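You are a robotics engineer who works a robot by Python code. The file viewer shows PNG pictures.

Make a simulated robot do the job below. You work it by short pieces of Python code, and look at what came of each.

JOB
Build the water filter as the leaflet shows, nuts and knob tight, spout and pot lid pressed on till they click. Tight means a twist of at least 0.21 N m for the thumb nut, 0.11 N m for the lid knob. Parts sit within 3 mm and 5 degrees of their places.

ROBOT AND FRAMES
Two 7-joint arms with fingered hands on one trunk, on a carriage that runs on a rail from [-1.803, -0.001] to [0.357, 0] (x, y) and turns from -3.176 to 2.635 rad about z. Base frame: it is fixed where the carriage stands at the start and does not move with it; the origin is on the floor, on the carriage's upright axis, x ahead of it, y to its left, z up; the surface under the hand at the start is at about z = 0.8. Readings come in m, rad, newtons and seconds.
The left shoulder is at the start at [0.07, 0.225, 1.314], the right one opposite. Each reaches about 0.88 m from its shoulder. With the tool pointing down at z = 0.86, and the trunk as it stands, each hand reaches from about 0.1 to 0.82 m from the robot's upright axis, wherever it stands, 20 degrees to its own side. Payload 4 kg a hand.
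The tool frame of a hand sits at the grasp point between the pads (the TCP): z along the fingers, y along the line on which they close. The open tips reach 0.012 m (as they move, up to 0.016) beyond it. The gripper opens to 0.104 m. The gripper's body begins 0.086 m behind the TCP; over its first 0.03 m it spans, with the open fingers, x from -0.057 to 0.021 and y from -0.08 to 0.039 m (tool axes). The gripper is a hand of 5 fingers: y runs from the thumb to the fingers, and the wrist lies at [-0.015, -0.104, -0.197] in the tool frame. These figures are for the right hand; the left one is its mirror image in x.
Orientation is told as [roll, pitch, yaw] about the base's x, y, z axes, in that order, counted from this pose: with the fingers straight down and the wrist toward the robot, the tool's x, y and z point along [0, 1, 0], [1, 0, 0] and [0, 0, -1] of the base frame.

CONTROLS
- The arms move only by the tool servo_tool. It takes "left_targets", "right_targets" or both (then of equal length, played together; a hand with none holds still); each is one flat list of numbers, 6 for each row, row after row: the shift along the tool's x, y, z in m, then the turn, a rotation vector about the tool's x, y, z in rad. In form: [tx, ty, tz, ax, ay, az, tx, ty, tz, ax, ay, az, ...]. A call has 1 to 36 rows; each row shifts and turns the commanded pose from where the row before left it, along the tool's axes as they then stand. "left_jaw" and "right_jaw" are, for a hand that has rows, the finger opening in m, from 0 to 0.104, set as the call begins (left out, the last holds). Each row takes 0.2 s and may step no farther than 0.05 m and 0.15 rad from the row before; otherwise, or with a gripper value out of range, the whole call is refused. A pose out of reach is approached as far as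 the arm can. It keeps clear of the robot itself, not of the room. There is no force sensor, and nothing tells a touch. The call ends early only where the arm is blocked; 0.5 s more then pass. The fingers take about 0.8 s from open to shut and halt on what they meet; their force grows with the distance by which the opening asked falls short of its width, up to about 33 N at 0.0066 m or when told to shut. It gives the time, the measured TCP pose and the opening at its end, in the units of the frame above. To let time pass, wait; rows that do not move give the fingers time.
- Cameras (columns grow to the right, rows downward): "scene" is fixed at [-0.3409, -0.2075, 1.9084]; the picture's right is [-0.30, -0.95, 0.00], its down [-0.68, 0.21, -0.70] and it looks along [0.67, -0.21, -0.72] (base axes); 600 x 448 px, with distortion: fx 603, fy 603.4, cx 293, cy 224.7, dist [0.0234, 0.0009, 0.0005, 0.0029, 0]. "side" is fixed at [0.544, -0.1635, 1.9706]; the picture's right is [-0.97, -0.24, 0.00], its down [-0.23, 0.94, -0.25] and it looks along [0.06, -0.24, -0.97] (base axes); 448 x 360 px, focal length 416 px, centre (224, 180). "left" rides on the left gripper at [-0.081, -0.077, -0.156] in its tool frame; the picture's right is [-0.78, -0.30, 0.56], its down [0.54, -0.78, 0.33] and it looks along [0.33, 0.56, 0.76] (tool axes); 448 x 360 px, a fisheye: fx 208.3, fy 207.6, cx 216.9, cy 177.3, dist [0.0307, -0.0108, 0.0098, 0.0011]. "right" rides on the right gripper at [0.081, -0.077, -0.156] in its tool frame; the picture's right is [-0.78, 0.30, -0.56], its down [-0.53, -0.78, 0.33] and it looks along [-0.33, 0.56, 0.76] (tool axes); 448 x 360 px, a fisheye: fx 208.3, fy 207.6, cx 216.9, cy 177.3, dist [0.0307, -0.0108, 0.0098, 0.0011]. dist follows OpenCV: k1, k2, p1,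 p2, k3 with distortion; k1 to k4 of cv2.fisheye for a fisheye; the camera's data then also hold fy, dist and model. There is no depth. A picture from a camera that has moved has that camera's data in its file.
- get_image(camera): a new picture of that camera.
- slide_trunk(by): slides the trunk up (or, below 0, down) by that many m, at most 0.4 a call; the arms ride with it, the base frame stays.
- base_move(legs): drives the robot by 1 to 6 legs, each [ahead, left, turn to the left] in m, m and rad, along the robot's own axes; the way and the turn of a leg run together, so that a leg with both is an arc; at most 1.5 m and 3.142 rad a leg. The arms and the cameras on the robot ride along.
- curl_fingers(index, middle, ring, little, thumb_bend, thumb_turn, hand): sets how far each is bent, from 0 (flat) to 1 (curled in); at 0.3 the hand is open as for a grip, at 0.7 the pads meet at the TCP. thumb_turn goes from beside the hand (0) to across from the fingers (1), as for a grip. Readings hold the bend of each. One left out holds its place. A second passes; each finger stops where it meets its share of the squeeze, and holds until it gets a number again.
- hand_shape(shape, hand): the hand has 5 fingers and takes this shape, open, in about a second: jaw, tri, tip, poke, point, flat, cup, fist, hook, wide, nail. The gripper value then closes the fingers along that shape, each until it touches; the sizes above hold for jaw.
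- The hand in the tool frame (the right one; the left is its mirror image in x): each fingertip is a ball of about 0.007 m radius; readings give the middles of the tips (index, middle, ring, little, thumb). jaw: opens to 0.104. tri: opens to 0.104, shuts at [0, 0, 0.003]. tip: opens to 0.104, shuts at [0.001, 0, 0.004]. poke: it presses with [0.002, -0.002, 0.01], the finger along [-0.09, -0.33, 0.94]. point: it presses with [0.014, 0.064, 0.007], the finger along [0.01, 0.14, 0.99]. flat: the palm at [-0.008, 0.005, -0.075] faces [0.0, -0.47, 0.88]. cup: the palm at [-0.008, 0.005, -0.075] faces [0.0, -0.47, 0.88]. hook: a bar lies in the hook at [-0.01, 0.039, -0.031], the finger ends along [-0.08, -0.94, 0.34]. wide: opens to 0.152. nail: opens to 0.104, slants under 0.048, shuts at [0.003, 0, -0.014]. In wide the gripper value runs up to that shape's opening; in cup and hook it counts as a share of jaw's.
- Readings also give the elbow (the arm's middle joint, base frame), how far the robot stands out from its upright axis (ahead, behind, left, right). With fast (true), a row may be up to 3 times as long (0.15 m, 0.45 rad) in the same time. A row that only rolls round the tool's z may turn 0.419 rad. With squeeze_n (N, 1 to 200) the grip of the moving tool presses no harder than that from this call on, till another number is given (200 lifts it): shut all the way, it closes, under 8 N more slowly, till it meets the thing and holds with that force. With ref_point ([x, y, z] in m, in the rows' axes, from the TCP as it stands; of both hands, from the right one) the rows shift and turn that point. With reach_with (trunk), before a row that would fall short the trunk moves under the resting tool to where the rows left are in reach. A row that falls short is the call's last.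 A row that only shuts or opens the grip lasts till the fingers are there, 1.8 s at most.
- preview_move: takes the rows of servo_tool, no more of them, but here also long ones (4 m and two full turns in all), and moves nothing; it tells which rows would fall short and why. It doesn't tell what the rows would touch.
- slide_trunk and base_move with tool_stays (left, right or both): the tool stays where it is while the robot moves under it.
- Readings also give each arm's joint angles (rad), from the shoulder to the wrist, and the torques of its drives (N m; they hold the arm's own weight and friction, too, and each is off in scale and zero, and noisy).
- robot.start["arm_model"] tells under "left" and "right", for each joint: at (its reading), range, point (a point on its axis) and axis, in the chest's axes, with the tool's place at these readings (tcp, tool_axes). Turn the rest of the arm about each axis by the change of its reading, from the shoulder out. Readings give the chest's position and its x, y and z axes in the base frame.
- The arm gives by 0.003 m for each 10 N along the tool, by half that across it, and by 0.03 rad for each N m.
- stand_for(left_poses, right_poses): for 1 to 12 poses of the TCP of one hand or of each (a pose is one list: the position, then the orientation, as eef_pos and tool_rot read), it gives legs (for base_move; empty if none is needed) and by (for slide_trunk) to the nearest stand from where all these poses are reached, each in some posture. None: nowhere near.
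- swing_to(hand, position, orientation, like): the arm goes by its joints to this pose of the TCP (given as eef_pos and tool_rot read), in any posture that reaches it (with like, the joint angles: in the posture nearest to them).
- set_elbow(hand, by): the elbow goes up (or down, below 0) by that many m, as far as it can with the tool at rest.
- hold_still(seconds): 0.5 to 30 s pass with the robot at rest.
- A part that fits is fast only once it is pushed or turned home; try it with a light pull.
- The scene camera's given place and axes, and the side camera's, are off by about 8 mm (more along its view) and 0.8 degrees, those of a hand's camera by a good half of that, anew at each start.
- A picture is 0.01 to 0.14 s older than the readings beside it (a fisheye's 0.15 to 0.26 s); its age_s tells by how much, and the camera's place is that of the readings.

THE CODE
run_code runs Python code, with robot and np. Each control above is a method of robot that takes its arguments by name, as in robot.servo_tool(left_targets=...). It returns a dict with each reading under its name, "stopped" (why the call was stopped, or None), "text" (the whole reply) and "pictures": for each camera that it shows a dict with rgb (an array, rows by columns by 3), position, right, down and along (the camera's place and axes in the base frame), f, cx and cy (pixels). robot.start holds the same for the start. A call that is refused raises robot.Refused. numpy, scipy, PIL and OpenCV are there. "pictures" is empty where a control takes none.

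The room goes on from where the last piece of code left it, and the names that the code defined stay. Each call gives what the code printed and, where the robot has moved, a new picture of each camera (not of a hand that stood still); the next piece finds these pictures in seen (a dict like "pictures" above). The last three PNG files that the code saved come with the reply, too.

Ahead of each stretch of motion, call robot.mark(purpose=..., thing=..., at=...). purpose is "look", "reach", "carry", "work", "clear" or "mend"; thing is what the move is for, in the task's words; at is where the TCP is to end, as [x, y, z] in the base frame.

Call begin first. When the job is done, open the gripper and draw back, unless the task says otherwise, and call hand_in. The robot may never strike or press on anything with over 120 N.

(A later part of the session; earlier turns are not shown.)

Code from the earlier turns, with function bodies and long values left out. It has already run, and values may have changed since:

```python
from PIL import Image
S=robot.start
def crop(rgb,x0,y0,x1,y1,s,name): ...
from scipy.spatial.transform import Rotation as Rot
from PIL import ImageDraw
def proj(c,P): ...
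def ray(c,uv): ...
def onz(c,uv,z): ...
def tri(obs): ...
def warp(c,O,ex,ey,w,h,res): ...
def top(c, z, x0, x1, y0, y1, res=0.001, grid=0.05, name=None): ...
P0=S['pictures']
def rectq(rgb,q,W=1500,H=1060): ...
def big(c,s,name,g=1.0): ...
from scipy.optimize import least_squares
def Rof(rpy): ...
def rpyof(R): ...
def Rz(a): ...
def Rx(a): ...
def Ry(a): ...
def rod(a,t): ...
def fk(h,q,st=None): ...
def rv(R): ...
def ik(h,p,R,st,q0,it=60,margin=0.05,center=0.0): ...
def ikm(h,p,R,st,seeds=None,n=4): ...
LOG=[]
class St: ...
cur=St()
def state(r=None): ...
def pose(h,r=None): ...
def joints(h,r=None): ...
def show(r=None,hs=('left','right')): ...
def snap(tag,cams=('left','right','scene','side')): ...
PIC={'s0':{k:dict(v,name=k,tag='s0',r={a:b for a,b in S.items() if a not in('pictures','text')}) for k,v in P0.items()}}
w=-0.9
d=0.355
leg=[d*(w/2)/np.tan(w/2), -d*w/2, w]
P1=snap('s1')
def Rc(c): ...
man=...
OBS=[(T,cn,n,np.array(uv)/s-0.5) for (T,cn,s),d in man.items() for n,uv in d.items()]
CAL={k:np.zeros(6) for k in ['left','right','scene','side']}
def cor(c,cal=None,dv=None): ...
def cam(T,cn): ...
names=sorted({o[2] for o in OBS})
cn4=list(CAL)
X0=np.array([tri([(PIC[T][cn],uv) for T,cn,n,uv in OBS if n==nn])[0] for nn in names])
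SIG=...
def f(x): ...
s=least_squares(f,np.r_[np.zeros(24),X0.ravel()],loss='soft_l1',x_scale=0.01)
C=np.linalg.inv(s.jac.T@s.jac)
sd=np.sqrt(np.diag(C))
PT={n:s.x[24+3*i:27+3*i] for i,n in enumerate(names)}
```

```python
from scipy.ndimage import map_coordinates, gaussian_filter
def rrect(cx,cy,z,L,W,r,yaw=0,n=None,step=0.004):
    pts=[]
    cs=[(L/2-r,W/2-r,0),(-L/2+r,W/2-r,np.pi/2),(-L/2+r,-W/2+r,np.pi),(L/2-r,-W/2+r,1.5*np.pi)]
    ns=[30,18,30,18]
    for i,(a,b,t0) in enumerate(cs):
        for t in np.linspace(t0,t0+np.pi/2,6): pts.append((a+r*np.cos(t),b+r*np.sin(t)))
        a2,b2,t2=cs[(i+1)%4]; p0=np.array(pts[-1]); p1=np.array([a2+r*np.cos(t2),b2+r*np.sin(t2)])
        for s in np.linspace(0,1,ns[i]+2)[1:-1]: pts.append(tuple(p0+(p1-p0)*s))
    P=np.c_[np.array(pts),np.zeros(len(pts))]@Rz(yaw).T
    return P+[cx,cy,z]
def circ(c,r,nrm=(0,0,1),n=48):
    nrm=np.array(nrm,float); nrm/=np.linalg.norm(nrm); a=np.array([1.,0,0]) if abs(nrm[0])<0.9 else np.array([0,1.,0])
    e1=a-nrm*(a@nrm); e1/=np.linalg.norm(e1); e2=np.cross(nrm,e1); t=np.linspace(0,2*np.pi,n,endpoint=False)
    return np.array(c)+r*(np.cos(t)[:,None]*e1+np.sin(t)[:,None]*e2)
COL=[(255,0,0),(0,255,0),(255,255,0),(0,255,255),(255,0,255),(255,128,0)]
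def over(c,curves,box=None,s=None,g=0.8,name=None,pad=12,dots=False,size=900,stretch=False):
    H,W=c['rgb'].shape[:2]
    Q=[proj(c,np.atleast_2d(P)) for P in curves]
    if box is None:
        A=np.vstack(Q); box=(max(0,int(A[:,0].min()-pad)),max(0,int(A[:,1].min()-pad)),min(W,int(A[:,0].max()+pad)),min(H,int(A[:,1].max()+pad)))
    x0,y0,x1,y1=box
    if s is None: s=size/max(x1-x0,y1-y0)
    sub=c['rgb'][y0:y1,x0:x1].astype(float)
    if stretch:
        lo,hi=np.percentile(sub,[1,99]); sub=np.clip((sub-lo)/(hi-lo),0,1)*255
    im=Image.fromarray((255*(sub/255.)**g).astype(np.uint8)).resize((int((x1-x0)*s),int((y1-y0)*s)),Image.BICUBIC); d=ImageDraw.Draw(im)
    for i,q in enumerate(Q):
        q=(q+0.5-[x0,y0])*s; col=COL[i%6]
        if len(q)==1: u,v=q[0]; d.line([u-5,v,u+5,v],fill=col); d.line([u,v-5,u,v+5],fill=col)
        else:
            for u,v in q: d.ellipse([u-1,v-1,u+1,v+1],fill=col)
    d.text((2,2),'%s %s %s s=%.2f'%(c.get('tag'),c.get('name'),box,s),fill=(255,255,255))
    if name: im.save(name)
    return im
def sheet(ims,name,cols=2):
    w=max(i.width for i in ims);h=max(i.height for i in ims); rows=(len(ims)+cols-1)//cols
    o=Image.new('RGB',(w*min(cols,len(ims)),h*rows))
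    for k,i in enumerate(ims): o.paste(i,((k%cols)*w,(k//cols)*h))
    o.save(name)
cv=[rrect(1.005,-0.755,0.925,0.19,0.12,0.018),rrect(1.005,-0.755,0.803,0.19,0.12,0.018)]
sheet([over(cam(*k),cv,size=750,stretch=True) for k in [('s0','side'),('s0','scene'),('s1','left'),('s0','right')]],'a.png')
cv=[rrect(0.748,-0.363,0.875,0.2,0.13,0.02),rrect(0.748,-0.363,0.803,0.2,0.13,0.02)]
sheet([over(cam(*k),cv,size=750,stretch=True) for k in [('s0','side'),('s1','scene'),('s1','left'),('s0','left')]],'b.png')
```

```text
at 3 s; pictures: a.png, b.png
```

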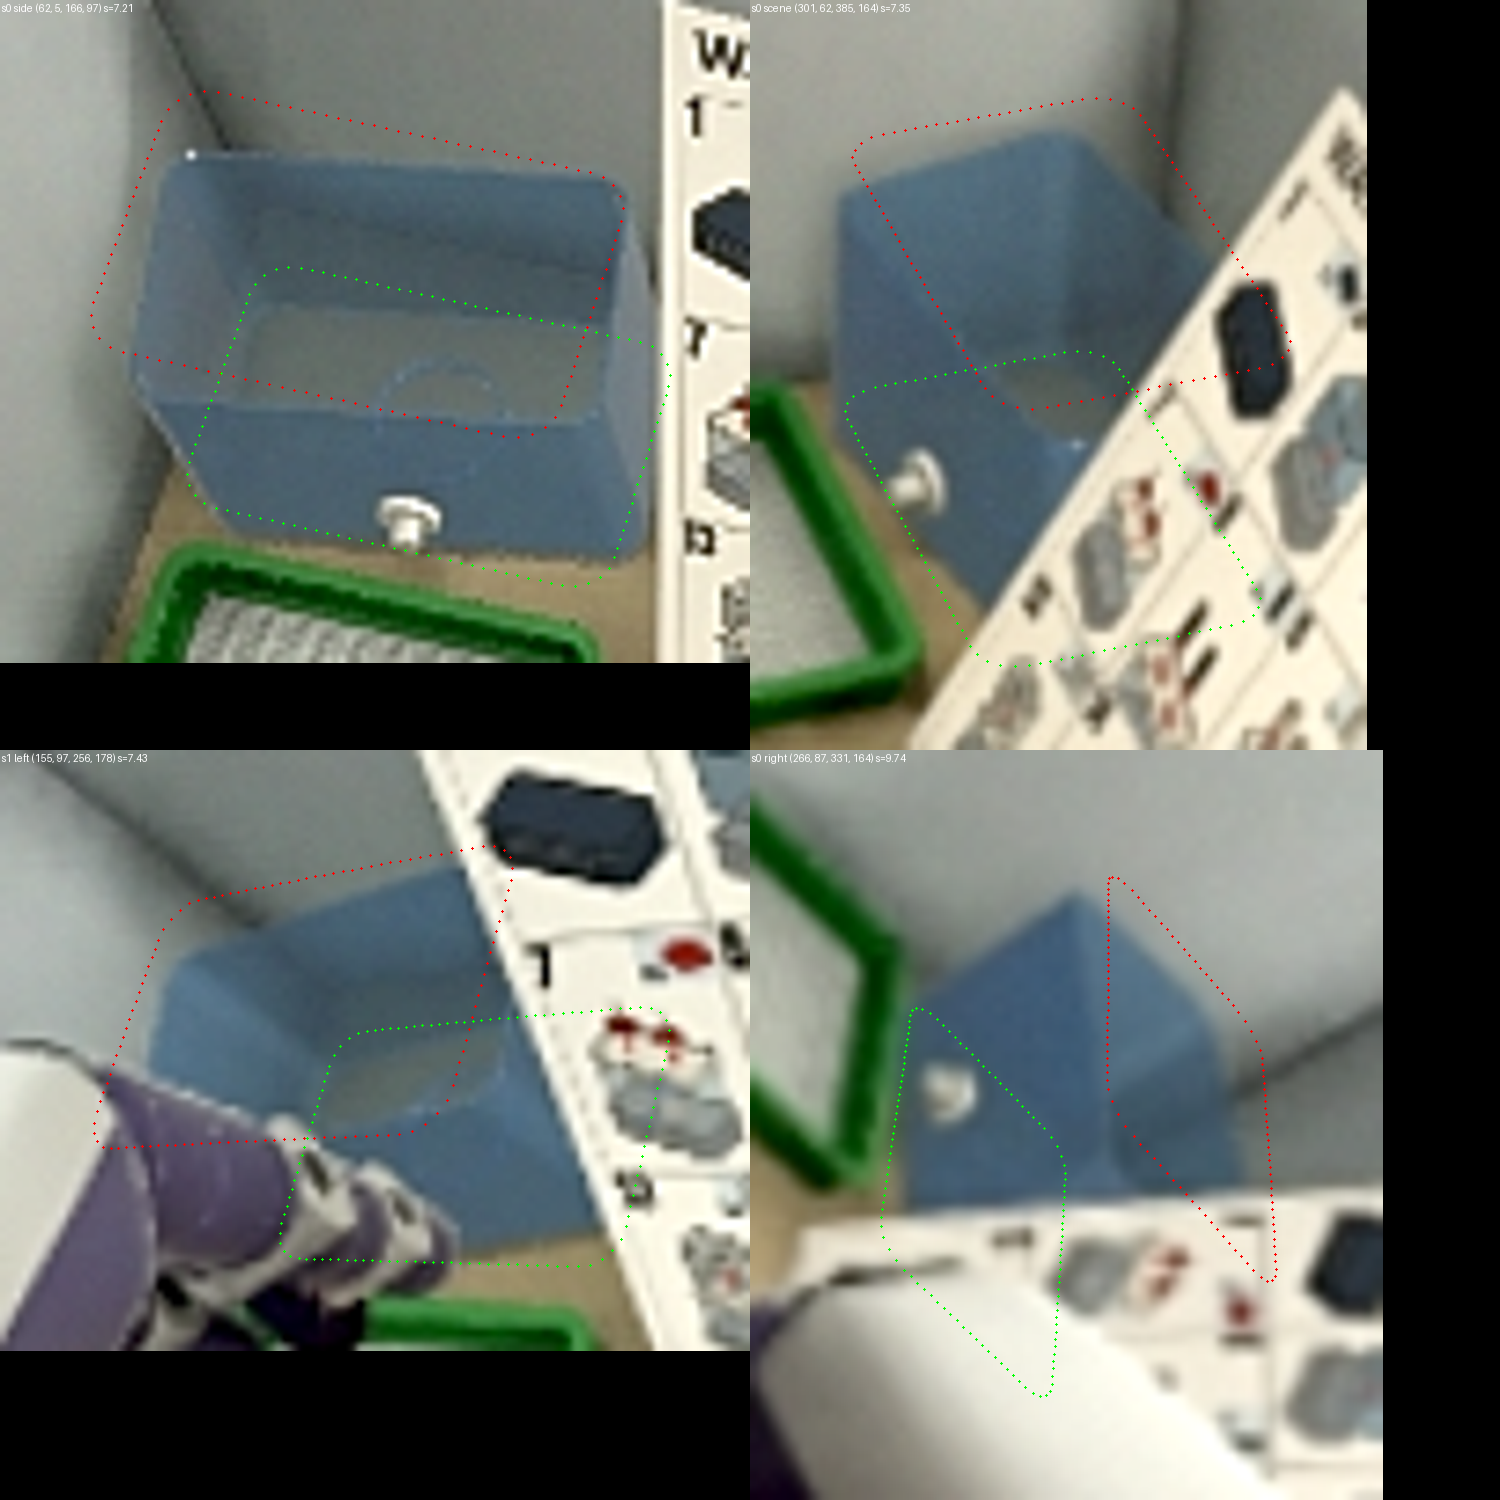

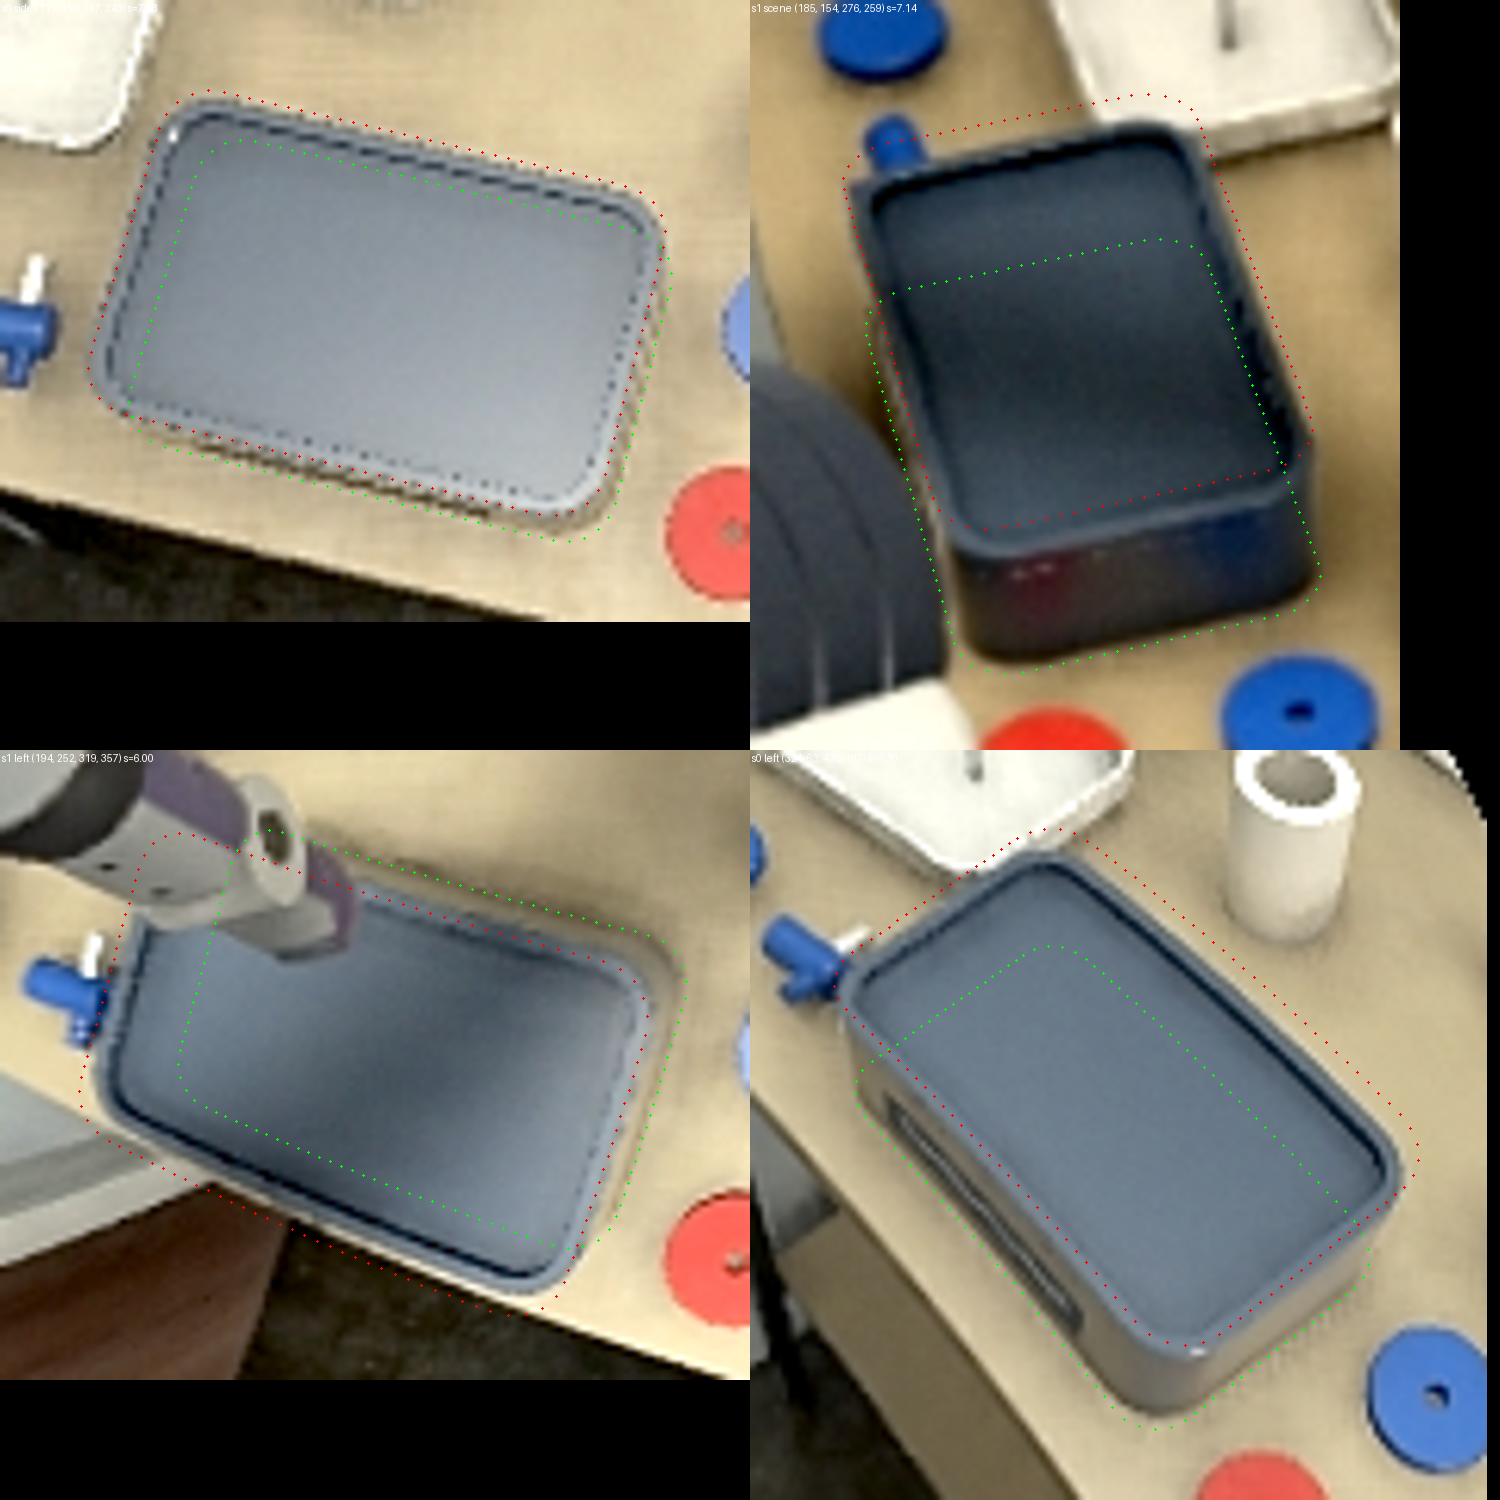

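```python
CH=dict(blue=(-1,0,1),red=(1,-1,0),yellow=(0.5,0.5,-1),green=(-0.5,1,-0.5),lum=(.33,.34,.33),dark=(-.33,-.34,-.33),white=(-0.3,0,1.0))
def chan(c,ch):
    key='_ch_'+str(ch); src=PIC[c['tag']][c['name']]
    if key not in src:
        src[key]=gaussian_filter(c['rgb'].astype(float)@np.array(CH.get(ch,ch) if isinstance(ch,str) else ch,float),0.5)
    return src[key]
def prism_sel(c,Tp,Bp,mode):
    # returns (i, w) samples: point=(1-w)*Tp[i]+w*Bp[i], and tangent type
    n=len(Tp); tan=np.roll(Tp,-1,0)-np.roll(Tp,1,0); ax=(Tp-Bp); cen=Tp.mean(0)
    up=np.cross(Tp[0]-cen,Tp[n//4]-cen); up/=np.linalg.norm(up)
    if np.linalg.norm(ax.mean(0))>1e-9 and up@ax.mean(0)<0: up=-up
    if np.linalg.norm(ax.mean(0))<1e-9: ax=np.tile(up,(n,1))
    m=np.cross(tan,ax); m*=np.sign(np.sum(m*(Tp-cen),1))[:,None]
    vis=np.sum(m*(c['position']-Tp),1)>0
    tv=up@(c['position']-cen)>0; bv=-up@(c['position']-Bp.mean(0))>0
    out=[]
    if mode=='top': return [(i,0.,0) for i in range(n)]
    if mode=='topfar': return [(i,0.,0) for i in range(n) if not vis[i]]
    if mode=='topnear': return [(i,0.,0) for i in range(n) if vis[i]]
    out+=[(i,0.,0) for i in range(n) if vis[i]!=tv]
    out+=[(i,1.,0) for i in range(n) if vis[i]!=bv]
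    Lh=np.linalg.norm((Tp-Bp).mean(0))
    if Lh>0.008:
        for i in range(n):
            if vis[i] and (not vis[i-1] or not vis[(i+1)%n]):
                out+=[(i,w,1) for w in np.linspace(0.1,0.9,max(3,int(Lh/0.005)))]
    return out
def edges(c,Tp,Bp,mode,ch,search,thr,keep=None):
    sel=prism_sel(c,Tp,Bp,mode)
    if not sel: return None
    sel=np.array(sel); i=sel[:,0].astype(int); w=sel[:,1:2]; ty=sel[:,2]
    P=(1-w)*Tp[i]+w*Bp[i]; n=len(Tp)
    tan=np.where(ty[:,None]==0,Tp[(i+1)%n]-Tp[i-1],Bp[i]-Tp[i]); tan/=np.linalg.norm(tan,axis=1)[:,None]
    q=proj(c,P); t=proj(c,P+1e-4*tan)-q; t/=np.linalg.norm(t,axis=1)[:,None]+1e-12; nn=np.c_[t[:,1],-t[:,0]]
    cen=(1-w)*Tp.mean(0)+w*Bp.mean(0)
    if mode=='sil': cen=0.5*(Tp.mean(0)+Bp.mean(0))+0*P
    inw=proj(c,P+1e-2*(cen-P))-q; nn*=-np.sign(np.sum(nn*inw,1))[:,None]
    I=chan(c,ch); ss=np.arange(-search-1,search+1.01,0.25)
    prof=0
    for o in(-0.7,0,0.7):
        xy=q[:,None]+ss[None,:,None]*nn[:,None]+o*t[:,None]; prof=prof+map_coordinates(I,[xy[...,1],xy[...,0]],order=1,mode='nearest')/3
    g=(prof[:,:-4]-prof[:,4:]); sg=ss[2:-2]
    wg=g*np.exp(-0.5*(sg/(search*1.0))**2); k=np.argmax(wg,1); ar=np.arange(len(k)); gm=g[ar,k]
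    off=np.zeros(len(k))
    for j in ar:
        a,b=max(0,k[j]-5),min(len(sg),k[j]+6); ww=np.clip(g[j,a:b]-0.4*gm[j],0,None)+1e-9; off[j]=(ww*sg[a:b]).sum()/ww.sum()
    H,W=I.shape
    ok=(gm>thr)&(k>0)&(k<len(sg)-1)&(q[:,0]>2)&(q[:,0]<W-3)&(q[:,1]>2)&(q[:,1]<H-3)
    if c.get('model')=='fisheye': ok&=np.hypot(q[:,0]-223.5,q[:,1]-179.5)<236
    if keep is not None: ok&=keep(P,q)
    return i[ok],w[ok],q[ok]+off[ok,None]*nn[ok],nn[ok]
def efit(model,x0,sig,specs,searches=(5,3,2,1.5),verbose=True):
    # model(x)-> dict name->(Tp,Bp); specs: (cam,name,mode,ch,thr[,keep])
    x0=np.array(x0,float); sig=np.array(sig,float); x=x0.copy()
    for se in searches:
        M=model(x); E=[edges(sp[0],*M[sp[1]],sp[2],sp[3],se,sp[4],sp[5] if len(sp)>5 else None) for sp in specs]
        def f(y,split=False):
            M=model(x0+y*sig); r=[]
            for sp,e in zip(specs,E):
                if e is None or len(e[0])==0: r.append(np.zeros(0)); continue
                Tp,Bp=M[sp[1]]; i,w,q,nn=e; r.append(np.sum((proj(sp[0],(1-w)*Tp[i]+w*Bp[i])-q)*nn,1))
            if split: return r
            r=np.concatenate(r)/0.6; s=se/3.
            return np.r_[np.sign(r)*s*np.sqrt(np.log1p((r/s)**2)),y]
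        s=least_squares(f,(x-x0)/np.where(sig>0,sig,1),diff_step=None,max_nfev=25); x=x0+s.x*sig
    sd=np.sqrt(np.diag(np.linalg.inv(s.jac.T@s.jac)))*sig
    if verbose: print('x',x,'\nsd',sd,'\n',[(sp[0]['tag'],sp[0]['name'],sp[1],len(r),round(float(np.median(np.abs(r))),2) if len(r) else None) for sp,r in zip(specs,f(s.x,True))])
    return x
def boxm(x):
    cx,cy,yaw,z0,z1,L,W,r=x[:8]; return {'b':(rrect(cx,cy,z1,L,W,r,yaw),rrect(cx,cy,z0,L,W,r,yaw))}
V=[('s0','side'),('s1','scene'),('s1','left'),('s0','right'),('s0','left'),('s1','right')]
xt=efit(boxm,[0.995,-0.745,0.14,0.803,0.915,0.18,0.115,0.016],[.01,.01,.05,.003,.01,.01,.01,.004],[(cam(*k),'b','sil','blue',5) for k in V])
sheet([over(cam(*k),boxm(xt)['b'],size=750,stretch=True) for k in V[:4]],'a.png')
xs=efit(boxm,[0.748,-0.363,0.0,0.803,0.865,0.195,0.127,0.02],[.01,.01,.05,.003,.01,.01,.01,.004],[(cam(*k),'b','sil','blue',5) for k in V])
sheet([over(cam(*k),boxm(xs)['b'],size=750,stretch=True) for k in [('s0','side'),('s1','scene'),('s1','left'),('s0','left')]],'b.png')
```

```text
x [ 0.9986 -0.7527  0.1656  0.8059  0.9144  0.1864  0.1123  0.0174] 
sd [0.0004 0.0004 0.0041 0.0008 0.0005 0.0007 0.0008 0.0013] 
 [('s0', 'side', 'b', 151, 0.14), ('s1', 'scene', 'b', 74, 0.22), ('s1', 'left', 'b', 64, 0.17), ('s0', 'right', 'b', 99, 0.18), ('s0', 'left', 'b', 53, 0.2), ('s1', 'right', 'b', 28, 0.15)]
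x [ 0.752  -0.3646 -0.0007  0.8024  0.8612  0.201   0.1281  0.0236] 
sd [0.0003 0.0001 0.0021 0.0006 0.0004 0.0007 0.0003 0.0009] 
 [('s0', 'side', 'b', 142, 0.38), ('s1', 'scene', 'b', 129, 0.25), ('s1', 'left', 'b', 83, 0.3), ('s0', 'right', 'b', 142, 0.09), ('s0', 'left', 'b', 111, 0.14), ('s1', 'right', 'b', 78, 0.22)]
at 3 s; pictures: a.png, b.png
```

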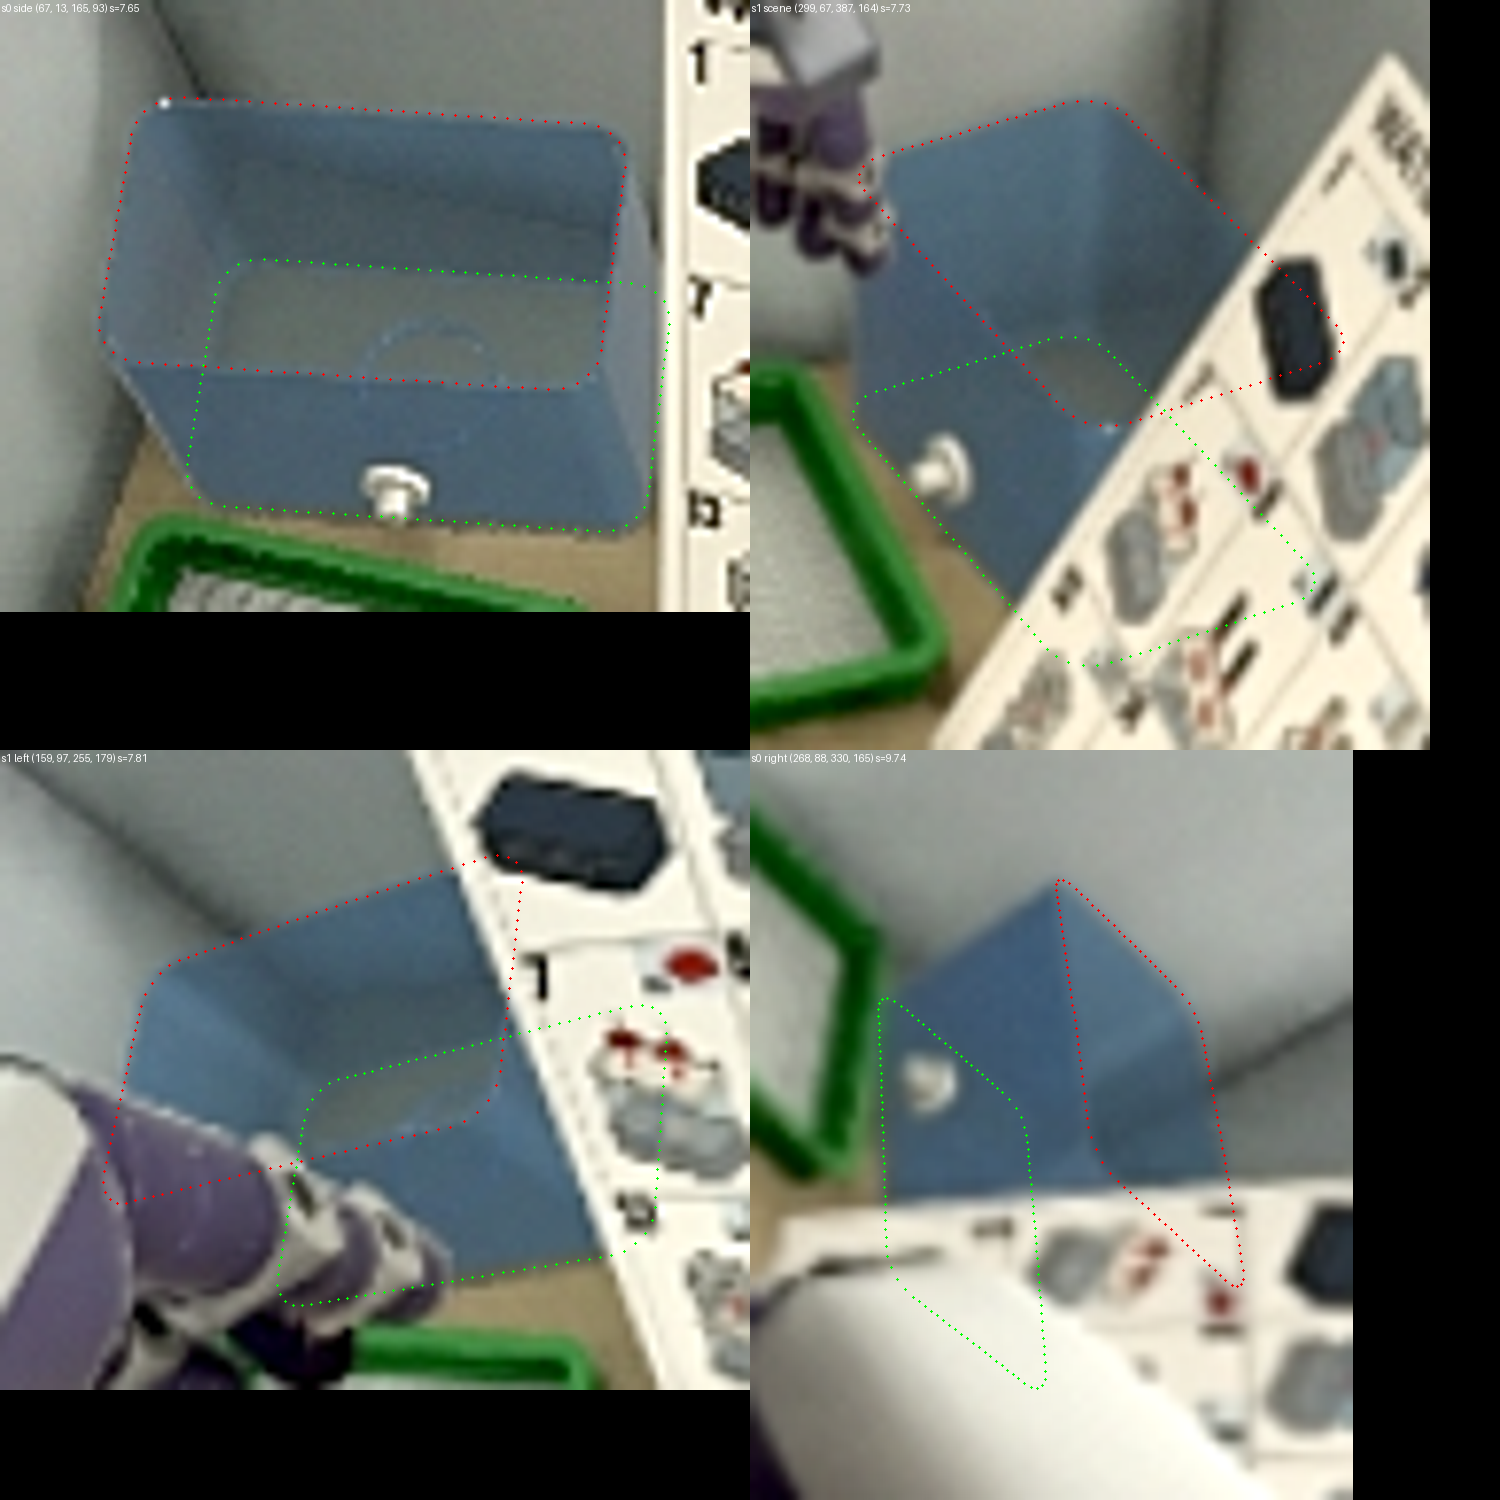

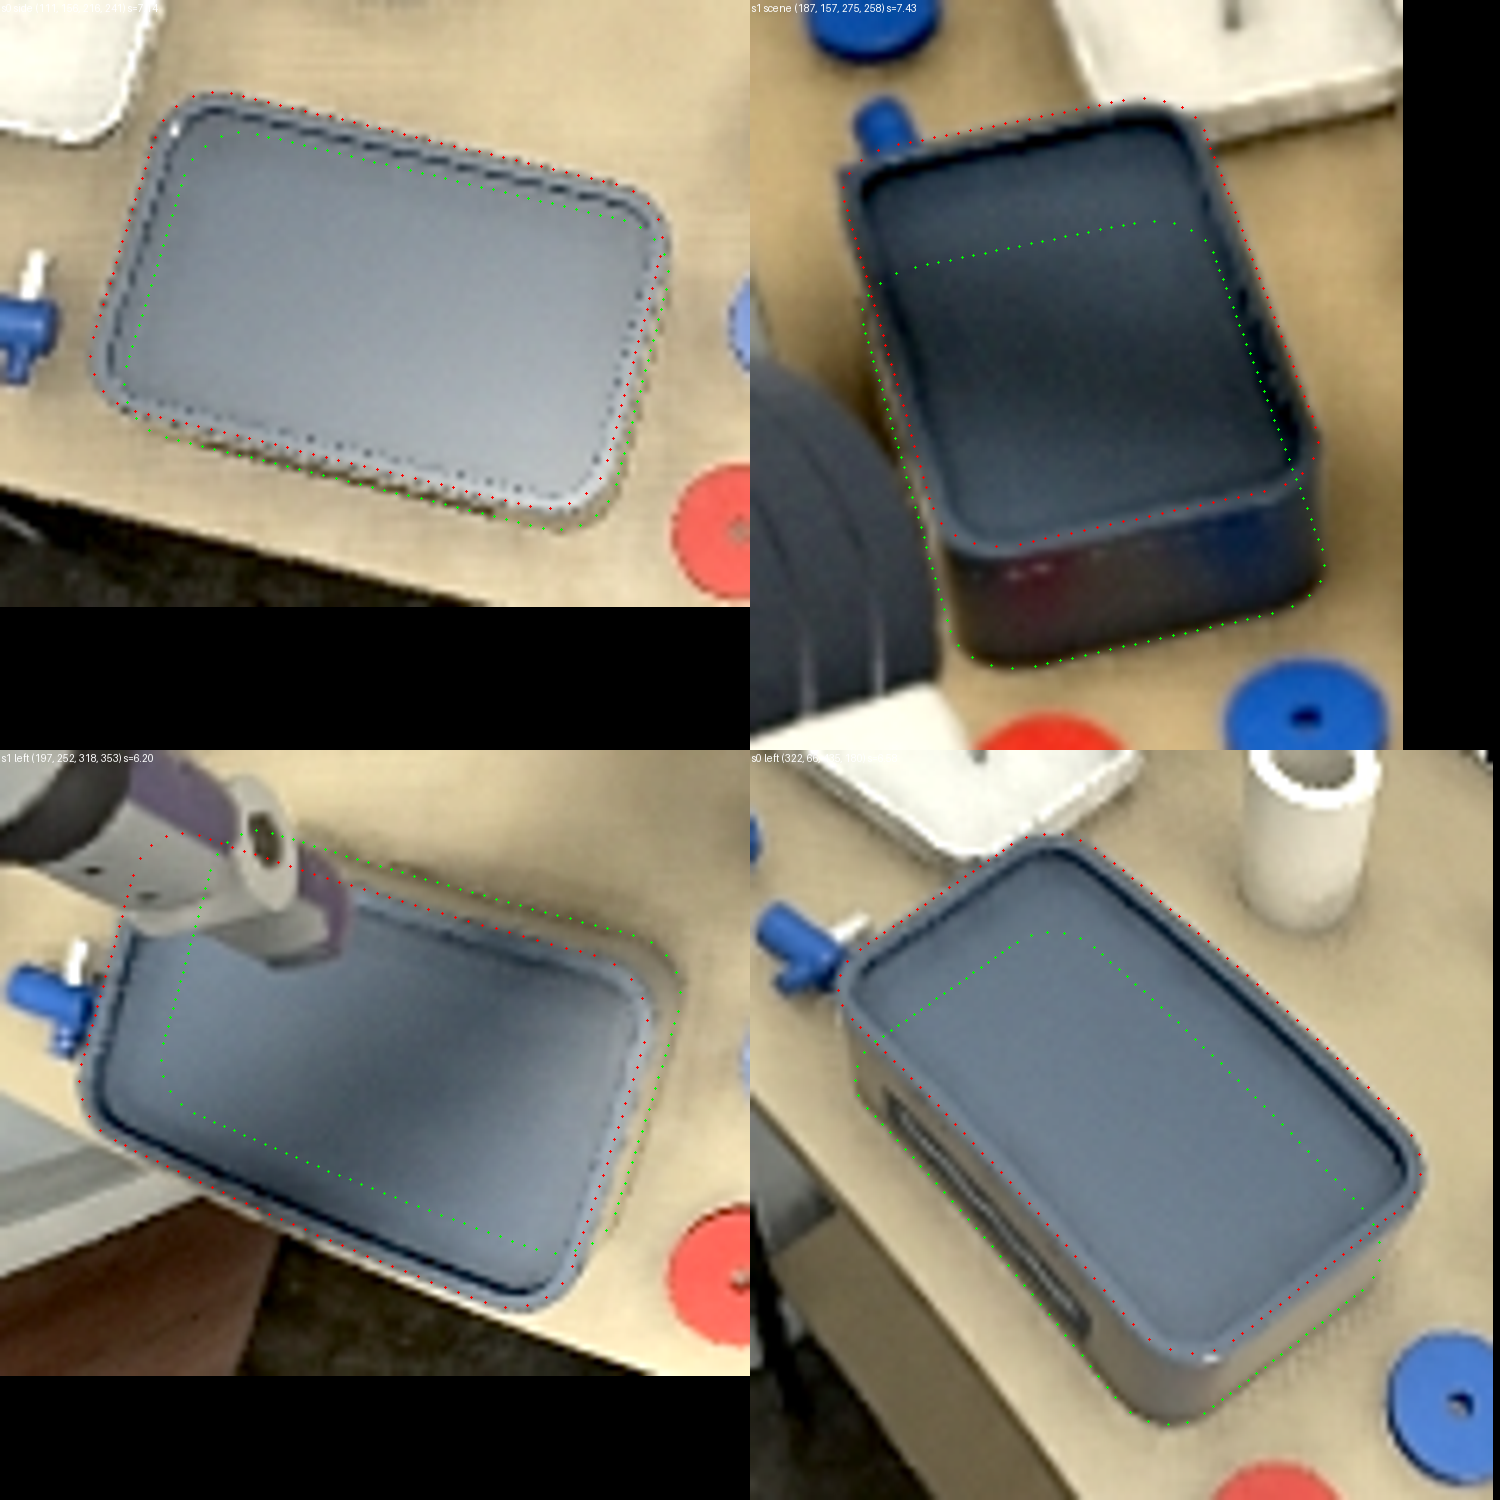

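```python
from scipy.spatial.transform import Slerp
from scipy.interpolate import CubicSpline
MOUNT={}
def mounts():
    for h in ('left','right'):
        ps=[];Rs=[];seen_=set()
        for T in PIC:
            if h in PIC[T]:
                c=PIC[T][h]; key=tuple(c['position'])
                if key in seen_: continue
                seen_.add(key); p,R=pose(h,c['r']); ps.append(R.T@(c['position']-p)); Rs.append(R.T@Rc(c))
        sx=-1 if h=='left' else 1
        ps=np.array(ps); n=len(ps)
        MOUNT[h]=((ps.sum(0)+4*np.array([sx*0.081,-0.077,-0.156]))/(n+4),Rot.from_matrix(Rs).mean().as_matrix())
mounts()
def fused(h,c=None):
    if c is None: c=dict(robot.get_image(camera=h)['pictures'][h],r=cur.r)
    p,R=pose(h,c['r']); mp,mR=MOUNT[h]; R2=Rc(c)@mR.T; Rm=Rot.from_matrix([R,R2]).mean().as_matrix()
    return 0.5*(p+c['position']-Rm@mp),Rm
def plan(p0,R0_,wps,v=0.045,w=0.13,blend=0.04,acc=0.5,slow_end=None):
    # smooth path through (p,R) way points; returns list of poses, one per row
    Ps=[np.array(p0)]+[np.array(a[0],float) for a in wps]; Rs=[R0_]+[a[1] for a in wps]
    L=[max(np.linalg.norm(Ps[i+1]-Ps[i]),np.linalg.norm(rv(Rs[i+1]@Rs[i].T))*v/w,1e-6) for i in range(len(wps))]
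    s=np.r_[0,np.cumsum(L)]; sl=Slerp(s,Rot.from_matrix(Rs)); Ps=np.array(Ps)
    def at(t):
        hw=min(blend,t,s[-1]-t)
        ts=np.clip(t+np.linspace(-1,1,9)*hw,0,s[-1])
        return np.array([np.interp(ts,s,Ps[:,k]).mean() for k in range(3)]),sl(ts).mean().as_matrix()
    for n in range(1,400):
        k=np.arange(n); st=np.minimum(1,np.minimum((k+1)*acc,(n-k)*(slow_end or acc)))
        if st.sum()*v>=s[-1]-1e-9: break
    ts=np.cumsum(st)/st.sum()*s[-1]
    return [at(t) for t in ts]
def rows_of(p,R,poses):
    out=[]
    for p2,R2 in poses:
        out+=list(R.T@(p2-p))+list(rv(R.T@R2)); p,R=p2,R2
    return [float(a) for a in out]
EST={}
def est(h):
    if h not in EST: EST[h]=fused(h)
    return EST[h]
def preview(h,wps,**kw):
    p,R=est(h); rows=rows_of(p,R,plan(p,R,wps,**kw))
    return robot.preview_move(**{h+'_targets':rows[:216]})['text']
def go(h,wps,jaw=None,sq=None,pre=0,post=0,quiet=False,keep=False,**kw):
    p,R=est(h); ps=[(p,R)]*pre+plan(p,R,wps,**kw); ps+=[ps[-1]]*post
    rows=rows_of(p,R,ps)
    for i in range(0,len(rows),216):
        a={h+'_targets':rows[i:i+216]}
        if jaw is not None and i==0: a[h+'_jaw']=float(jaw)
        if sq is not None and i==0: a['squeeze_n']=sq
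        cur.r=robot.servo_tool(**a)
        if cur.r['stopped']: print('STOPPED',cur.r['stopped']); break
    c=cur.r['pictures'].get(h); pm,Rm=fused(h,dict(c,r=cur.r) if c else None)
    EST[h]=ps[-1] if keep and not cur.r['stopped'] else (pm,Rm)
    LOG.append((h,ps[-1],(pm,Rm),{k:v for k,v in cur.r.items() if k not in('pictures','text')}))
    if not quiet: print(h,len(ps),'rows; at',pm,'err mm',np.round(1000*(pm-ps[-1][0]),1),'rot err',np.round(rv(Rm@ps[-1][1].T),3),'w',cur.r[h+'_gripper_width'],'q',cur.r[h+'_joint angles'],'elb',cur.r[h+'_elbow'])
    return cur.r
def chk(h,poses,st,q=None):
    q=joints(h) if q is None else q
    for p,R in poses:
        q,e,er,pts=ik(h,np.array(p),R,st,q,center=0.1); print(np.round(p,3),'err %.3f %.3f'%(e,er),np.round(q,2),'elbow',np.round(pts[3],2),'wrist',np.round(pts[5],2))
    return q
yt=0.166
for tl in [0.35,0.45]:
  Rg=Rz(yt)@Ry(-tl)@Rof([0,0,-np.pi/2])
  pg=np.array([0.9986,-0.7527,0.892])+Rz(yt)@[-0.012,0,0]
  for st in [(0.357,-1.87,1.17),(0.357,-1.75,1.17)]:
    print(tl,st)
    chk('left',[pose('left'),((0.80,-0.61,1.03),Rof([0,0,-1.4])),(pg+[0,0,0.07],Rg),(pg,Rg),(pg+[0,0,0.14],Rg),((0.76,-0.40,1.04),Rz(-yt)@Rg),((0.74,-0.365,0.945),Rz(-yt)@Rg)],st)
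```

```text
0.35 (0.357, -1.87, 1.17)
[ 0.698 -0.523  1.134] err 0.001 0.008 [ 2.14  1.55 -1.58  2.14  1.2  -1.96  1.32] elbow [ 0.87 -0.25  1.18] wrist [ 0.65 -0.43  1.33]
[ 0.8  -0.61  1.03] err 0.000 0.000 [ 1.69  1.73 -1.51  1.77  1.26 -1.2   0.55] elbow [ 0.88 -0.2   1.17] wrist [ 0.8  -0.5   1.23]
[ 0.987 -0.755  0.962] err 0.000 0.000 [ 1.43  1.2  -1.37  0.61  1.23 -0.89 -0.15] elbow [ 0.8  -0.36  1.15] wrist [ 0.92 -0.66  1.15]
[ 0.987 -0.755  0.892] err 0.000 0.000 [ 1.2   1.14 -1.19  0.53  1.21 -0.77 -0.17] elbow [ 0.79 -0.37  1.12] wrist [ 0.92 -0.66  1.08]
[ 0.987 -0.755  1.032] err 0.000 0.000 [ 1.49  1.16 -1.08  0.58  1.   -1.07 -0.24] elbow [ 0.8  -0.37  1.17] wrist [ 0.92 -0.66  1.22]
[ 0.76 -0.4   1.04] err 0.012 0.064 [ 1.27  2.28 -1.12  2.46  1.3  -1.18  0.52] elbow [ 0.87 -0.03  1.24] wrist [ 0.72 -0.31  1.24]
[ 0.74  -0.365  0.945] err 0.035 0.180 [ 1.    2.31 -1.4   2.46  1.05 -0.76  0.69] elbow [ 0.86 -0.04  1.29] wrist [ 0.74 -0.31  1.15]
0.35 (0.357, -1.75, 1.17)
[ 0.698 -0.523  1.134] err 0.000 0.000 [ 1.72  1.35 -1.19  2.08  1.17 -1.95  1.35] elbow [ 0.87 -0.26  1.19] wrist [ 0.65 -0.43  1.33]
[ 0.8  -0.61  1.03] err 0.000 0.000 [ 1.41  1.53 -1.23  1.72  1.25 -1.19  0.58] elbow [ 0.89 -0.2   1.17] wrist [ 0.8  -0.5   1.23]
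[ 0.987 -0.755  0.962] err 0.000 0.000 [ 1.42  0.93 -1.14  0.42  1.06 -0.91 -0.25] elbow [ 0.79 -0.37  1.15] wrist [ 0.92 -0.66  1.15]
[ 0.987 -0.755  0.892] err 0.000 0.001 [ 1.27  0.84 -0.82  0.28  0.88 -0.8  -0.34] elbow [ 0.76 -0.38  1.11] wrist [ 0.92 -0.66  1.08]
[ 0.987 -0.755  1.032] err 0.000 0.000 [ 1.51  0.89 -0.83  0.38  0.76 -1.06 -0.34] elbow [ 0.78 -0.38  1.17] wrist [ 0.92 -0.66  1.22]
[ 0.76 -0.4   1.04] err 0.008 0.042 [ 1.    2.11 -0.89  2.46  1.25 -1.15  0.67] elbow [ 0.88 -0.04  1.27] wrist [ 0.72 -0.31  1.24]
[ 0.74  -0.365  0.945] err 0.032 0.159 [ 0.78  2.09 -1.12  2.46  0.98 -0.88  0.85] elbow [ 0.88 -0.06  1.29] wrist [ 0.73 -0.31  1.15]
0.45 (0.357, -1.87, 1.17)
[ 0.698 -0.523  1.134] err 0.001 0.008 [ 2.14  1.55 -1.58  2.14  1.2  -1.96  1.32] elbow [ 0.87 -0.25  1.18] wrist [ 0.65 -0.43  1.33]
[ 0.8  -0.61  1.03] err 0.000 0.000 [ 1.69  1.73 -1.51  1.77  1.26 -1.2   0.55] elbow [ 0.88 -0.2   1.17] wrist [ 0.8  -0.5   1.23]
[ 0.987 -0.755  0.962] err 0.000 0.000 [ 1.42  1.21 -1.39  0.7   1.09 -0.89 -0.06] elbow [ 0.81 -0.36  1.15] wrist [ 0.9  -0.66  1.15]
[ 0.987 -0.755  0.892] err 0.000 0.000 [ 1.19  1.16 -1.23  0.62  1.06 -0.77 -0.04] elbow [ 0.8  -0.36  1.12] wrist [ 0.9  -0.66  1.08]
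[ 0.987 -0.755  1.032] err 0.000 0.000 [ 1.45  1.18 -1.09  0.68  0.91 -1.07 -0.17] elbow [ 0.8  -0.36  1.16] wrist [ 0.9  -0.66  1.22]
[ 0.76 -0.4   1.04] err 0.018 0.099 [ 1.19  2.24 -1.06  2.46  1.25 -1.22  0.55] elbow [ 0.87 -0.04  1.25] wrist [ 0.71 -0.32  1.24]
[ 0.74  -0.365  0.945] err 0.043 0.213 [ 0.92  2.24 -1.32  2.46  0.98 -0.86  0.76] elbow [ 0.86 -0.07  1.29] wrist [ 0.73 -0.32  1.15]
0.45 (0.357, -1.75, 1.17)
[ 0.698 -0.523  1.134] err 0.000 0.000 [ 1.72  1.35 -1.19  2.08  1.17 -1.95  1.35] elbow [ 0.87 -0.26  1.19] wrist [ 0.65 -0.43  1.33]
[ 0.8  -0.61  1.03] err 0.000 0.000 [ 1.41  1.53 -1.23  1.72  1.25 -1.19  0.58] elbow [ 0.89 -0.2   1.17] wrist [ 0.8  -0.5   1.23]
[ 0.987 -0.755  0.962] err 0.000 0.000 [ 1.39  0.96 -1.17  0.54  0.94 -0.92 -0.14] elbow [ 0.79 -0.36  1.14] wrist [ 0.9  -0.66  1.15]
[ 0.987 -0.755  0.892] err 0.000 0.000 [ 1.25  0.9  -1.06  0.43  0.9  -0.79 -0.15] elbow [ 0.78 -0.37  1.11] wrist [ 0.9  -0.66  1.08]
[ 0.987 -0.755  1.032] err 0.000 0.000 [ 1.49  0.94 -1.    0.52  0.8  -1.06 -0.24] elbow [ 0.79 -0.37  1.16] wrist [ 0.9  -0.66  1.22]
[ 0.76 -0.4   1.04] err 0.013 0.072 [ 0.93  2.05 -0.82  2.46  1.19 -1.25  0.69] elbow [ 0.89 -0.06  1.27] wrist [ 0.7  -0.32  1.24]
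[ 0.74  -0.365  0.945] err 0.038 0.186 [ 0.65  2.02 -0.98  2.46  0.94 -1.02  0.9 ] elbow [ 0.89 -0.09  1.28] wrist [ 0.71 -0.32  1.15]
at 3 s; pictures: none, as the robot has not moved
```

```python
W1=((0.78,-0.585,1.02),Rof([0,0,-1.35]))
print(preview('left',[W1]))
robot.mark(purpose='reach',thing='lower tank',at=[0.987,-0.755,0.892])
go('left',[W1])
P2=snap('s2')
c=cam('s2','left')
O=PT['TL']; ex=(PT['TR']-PT['TL']); ex/=np.linalg.norm(ex); ey=PT['BL']-PT['TL']; ey/=np.linalg.norm(ey)
Image.fromarray(warp(c,O,ex,ey,1560,1100,0.00027)).save('a.png')
big(c,3.4,'b.png')
```

```text
every row is in reach
left fingertips at the last pose, as now bent (base frame): [[0.788, -0.643, 1.017], [0.805, -0.641, 1.016], [0.822, -0.638, 1.02], [0.836, -0.632, 1.039], [0.768, -0.528, 1.018]]
left 5 rows; at [ 0.7805 -0.5842  1.0202] err mm [0.5 0.8 0.2] rot err [-0.003 -0.001 -0.004] w 0.1034 q [1.178, 0.091, -1.091, 0.967, 0.791, -1.063, 0.344] elb [0.7828, -0.1609, 1.1948]
at 4 s; pictures: scene, left, side, a.png, b.png
```

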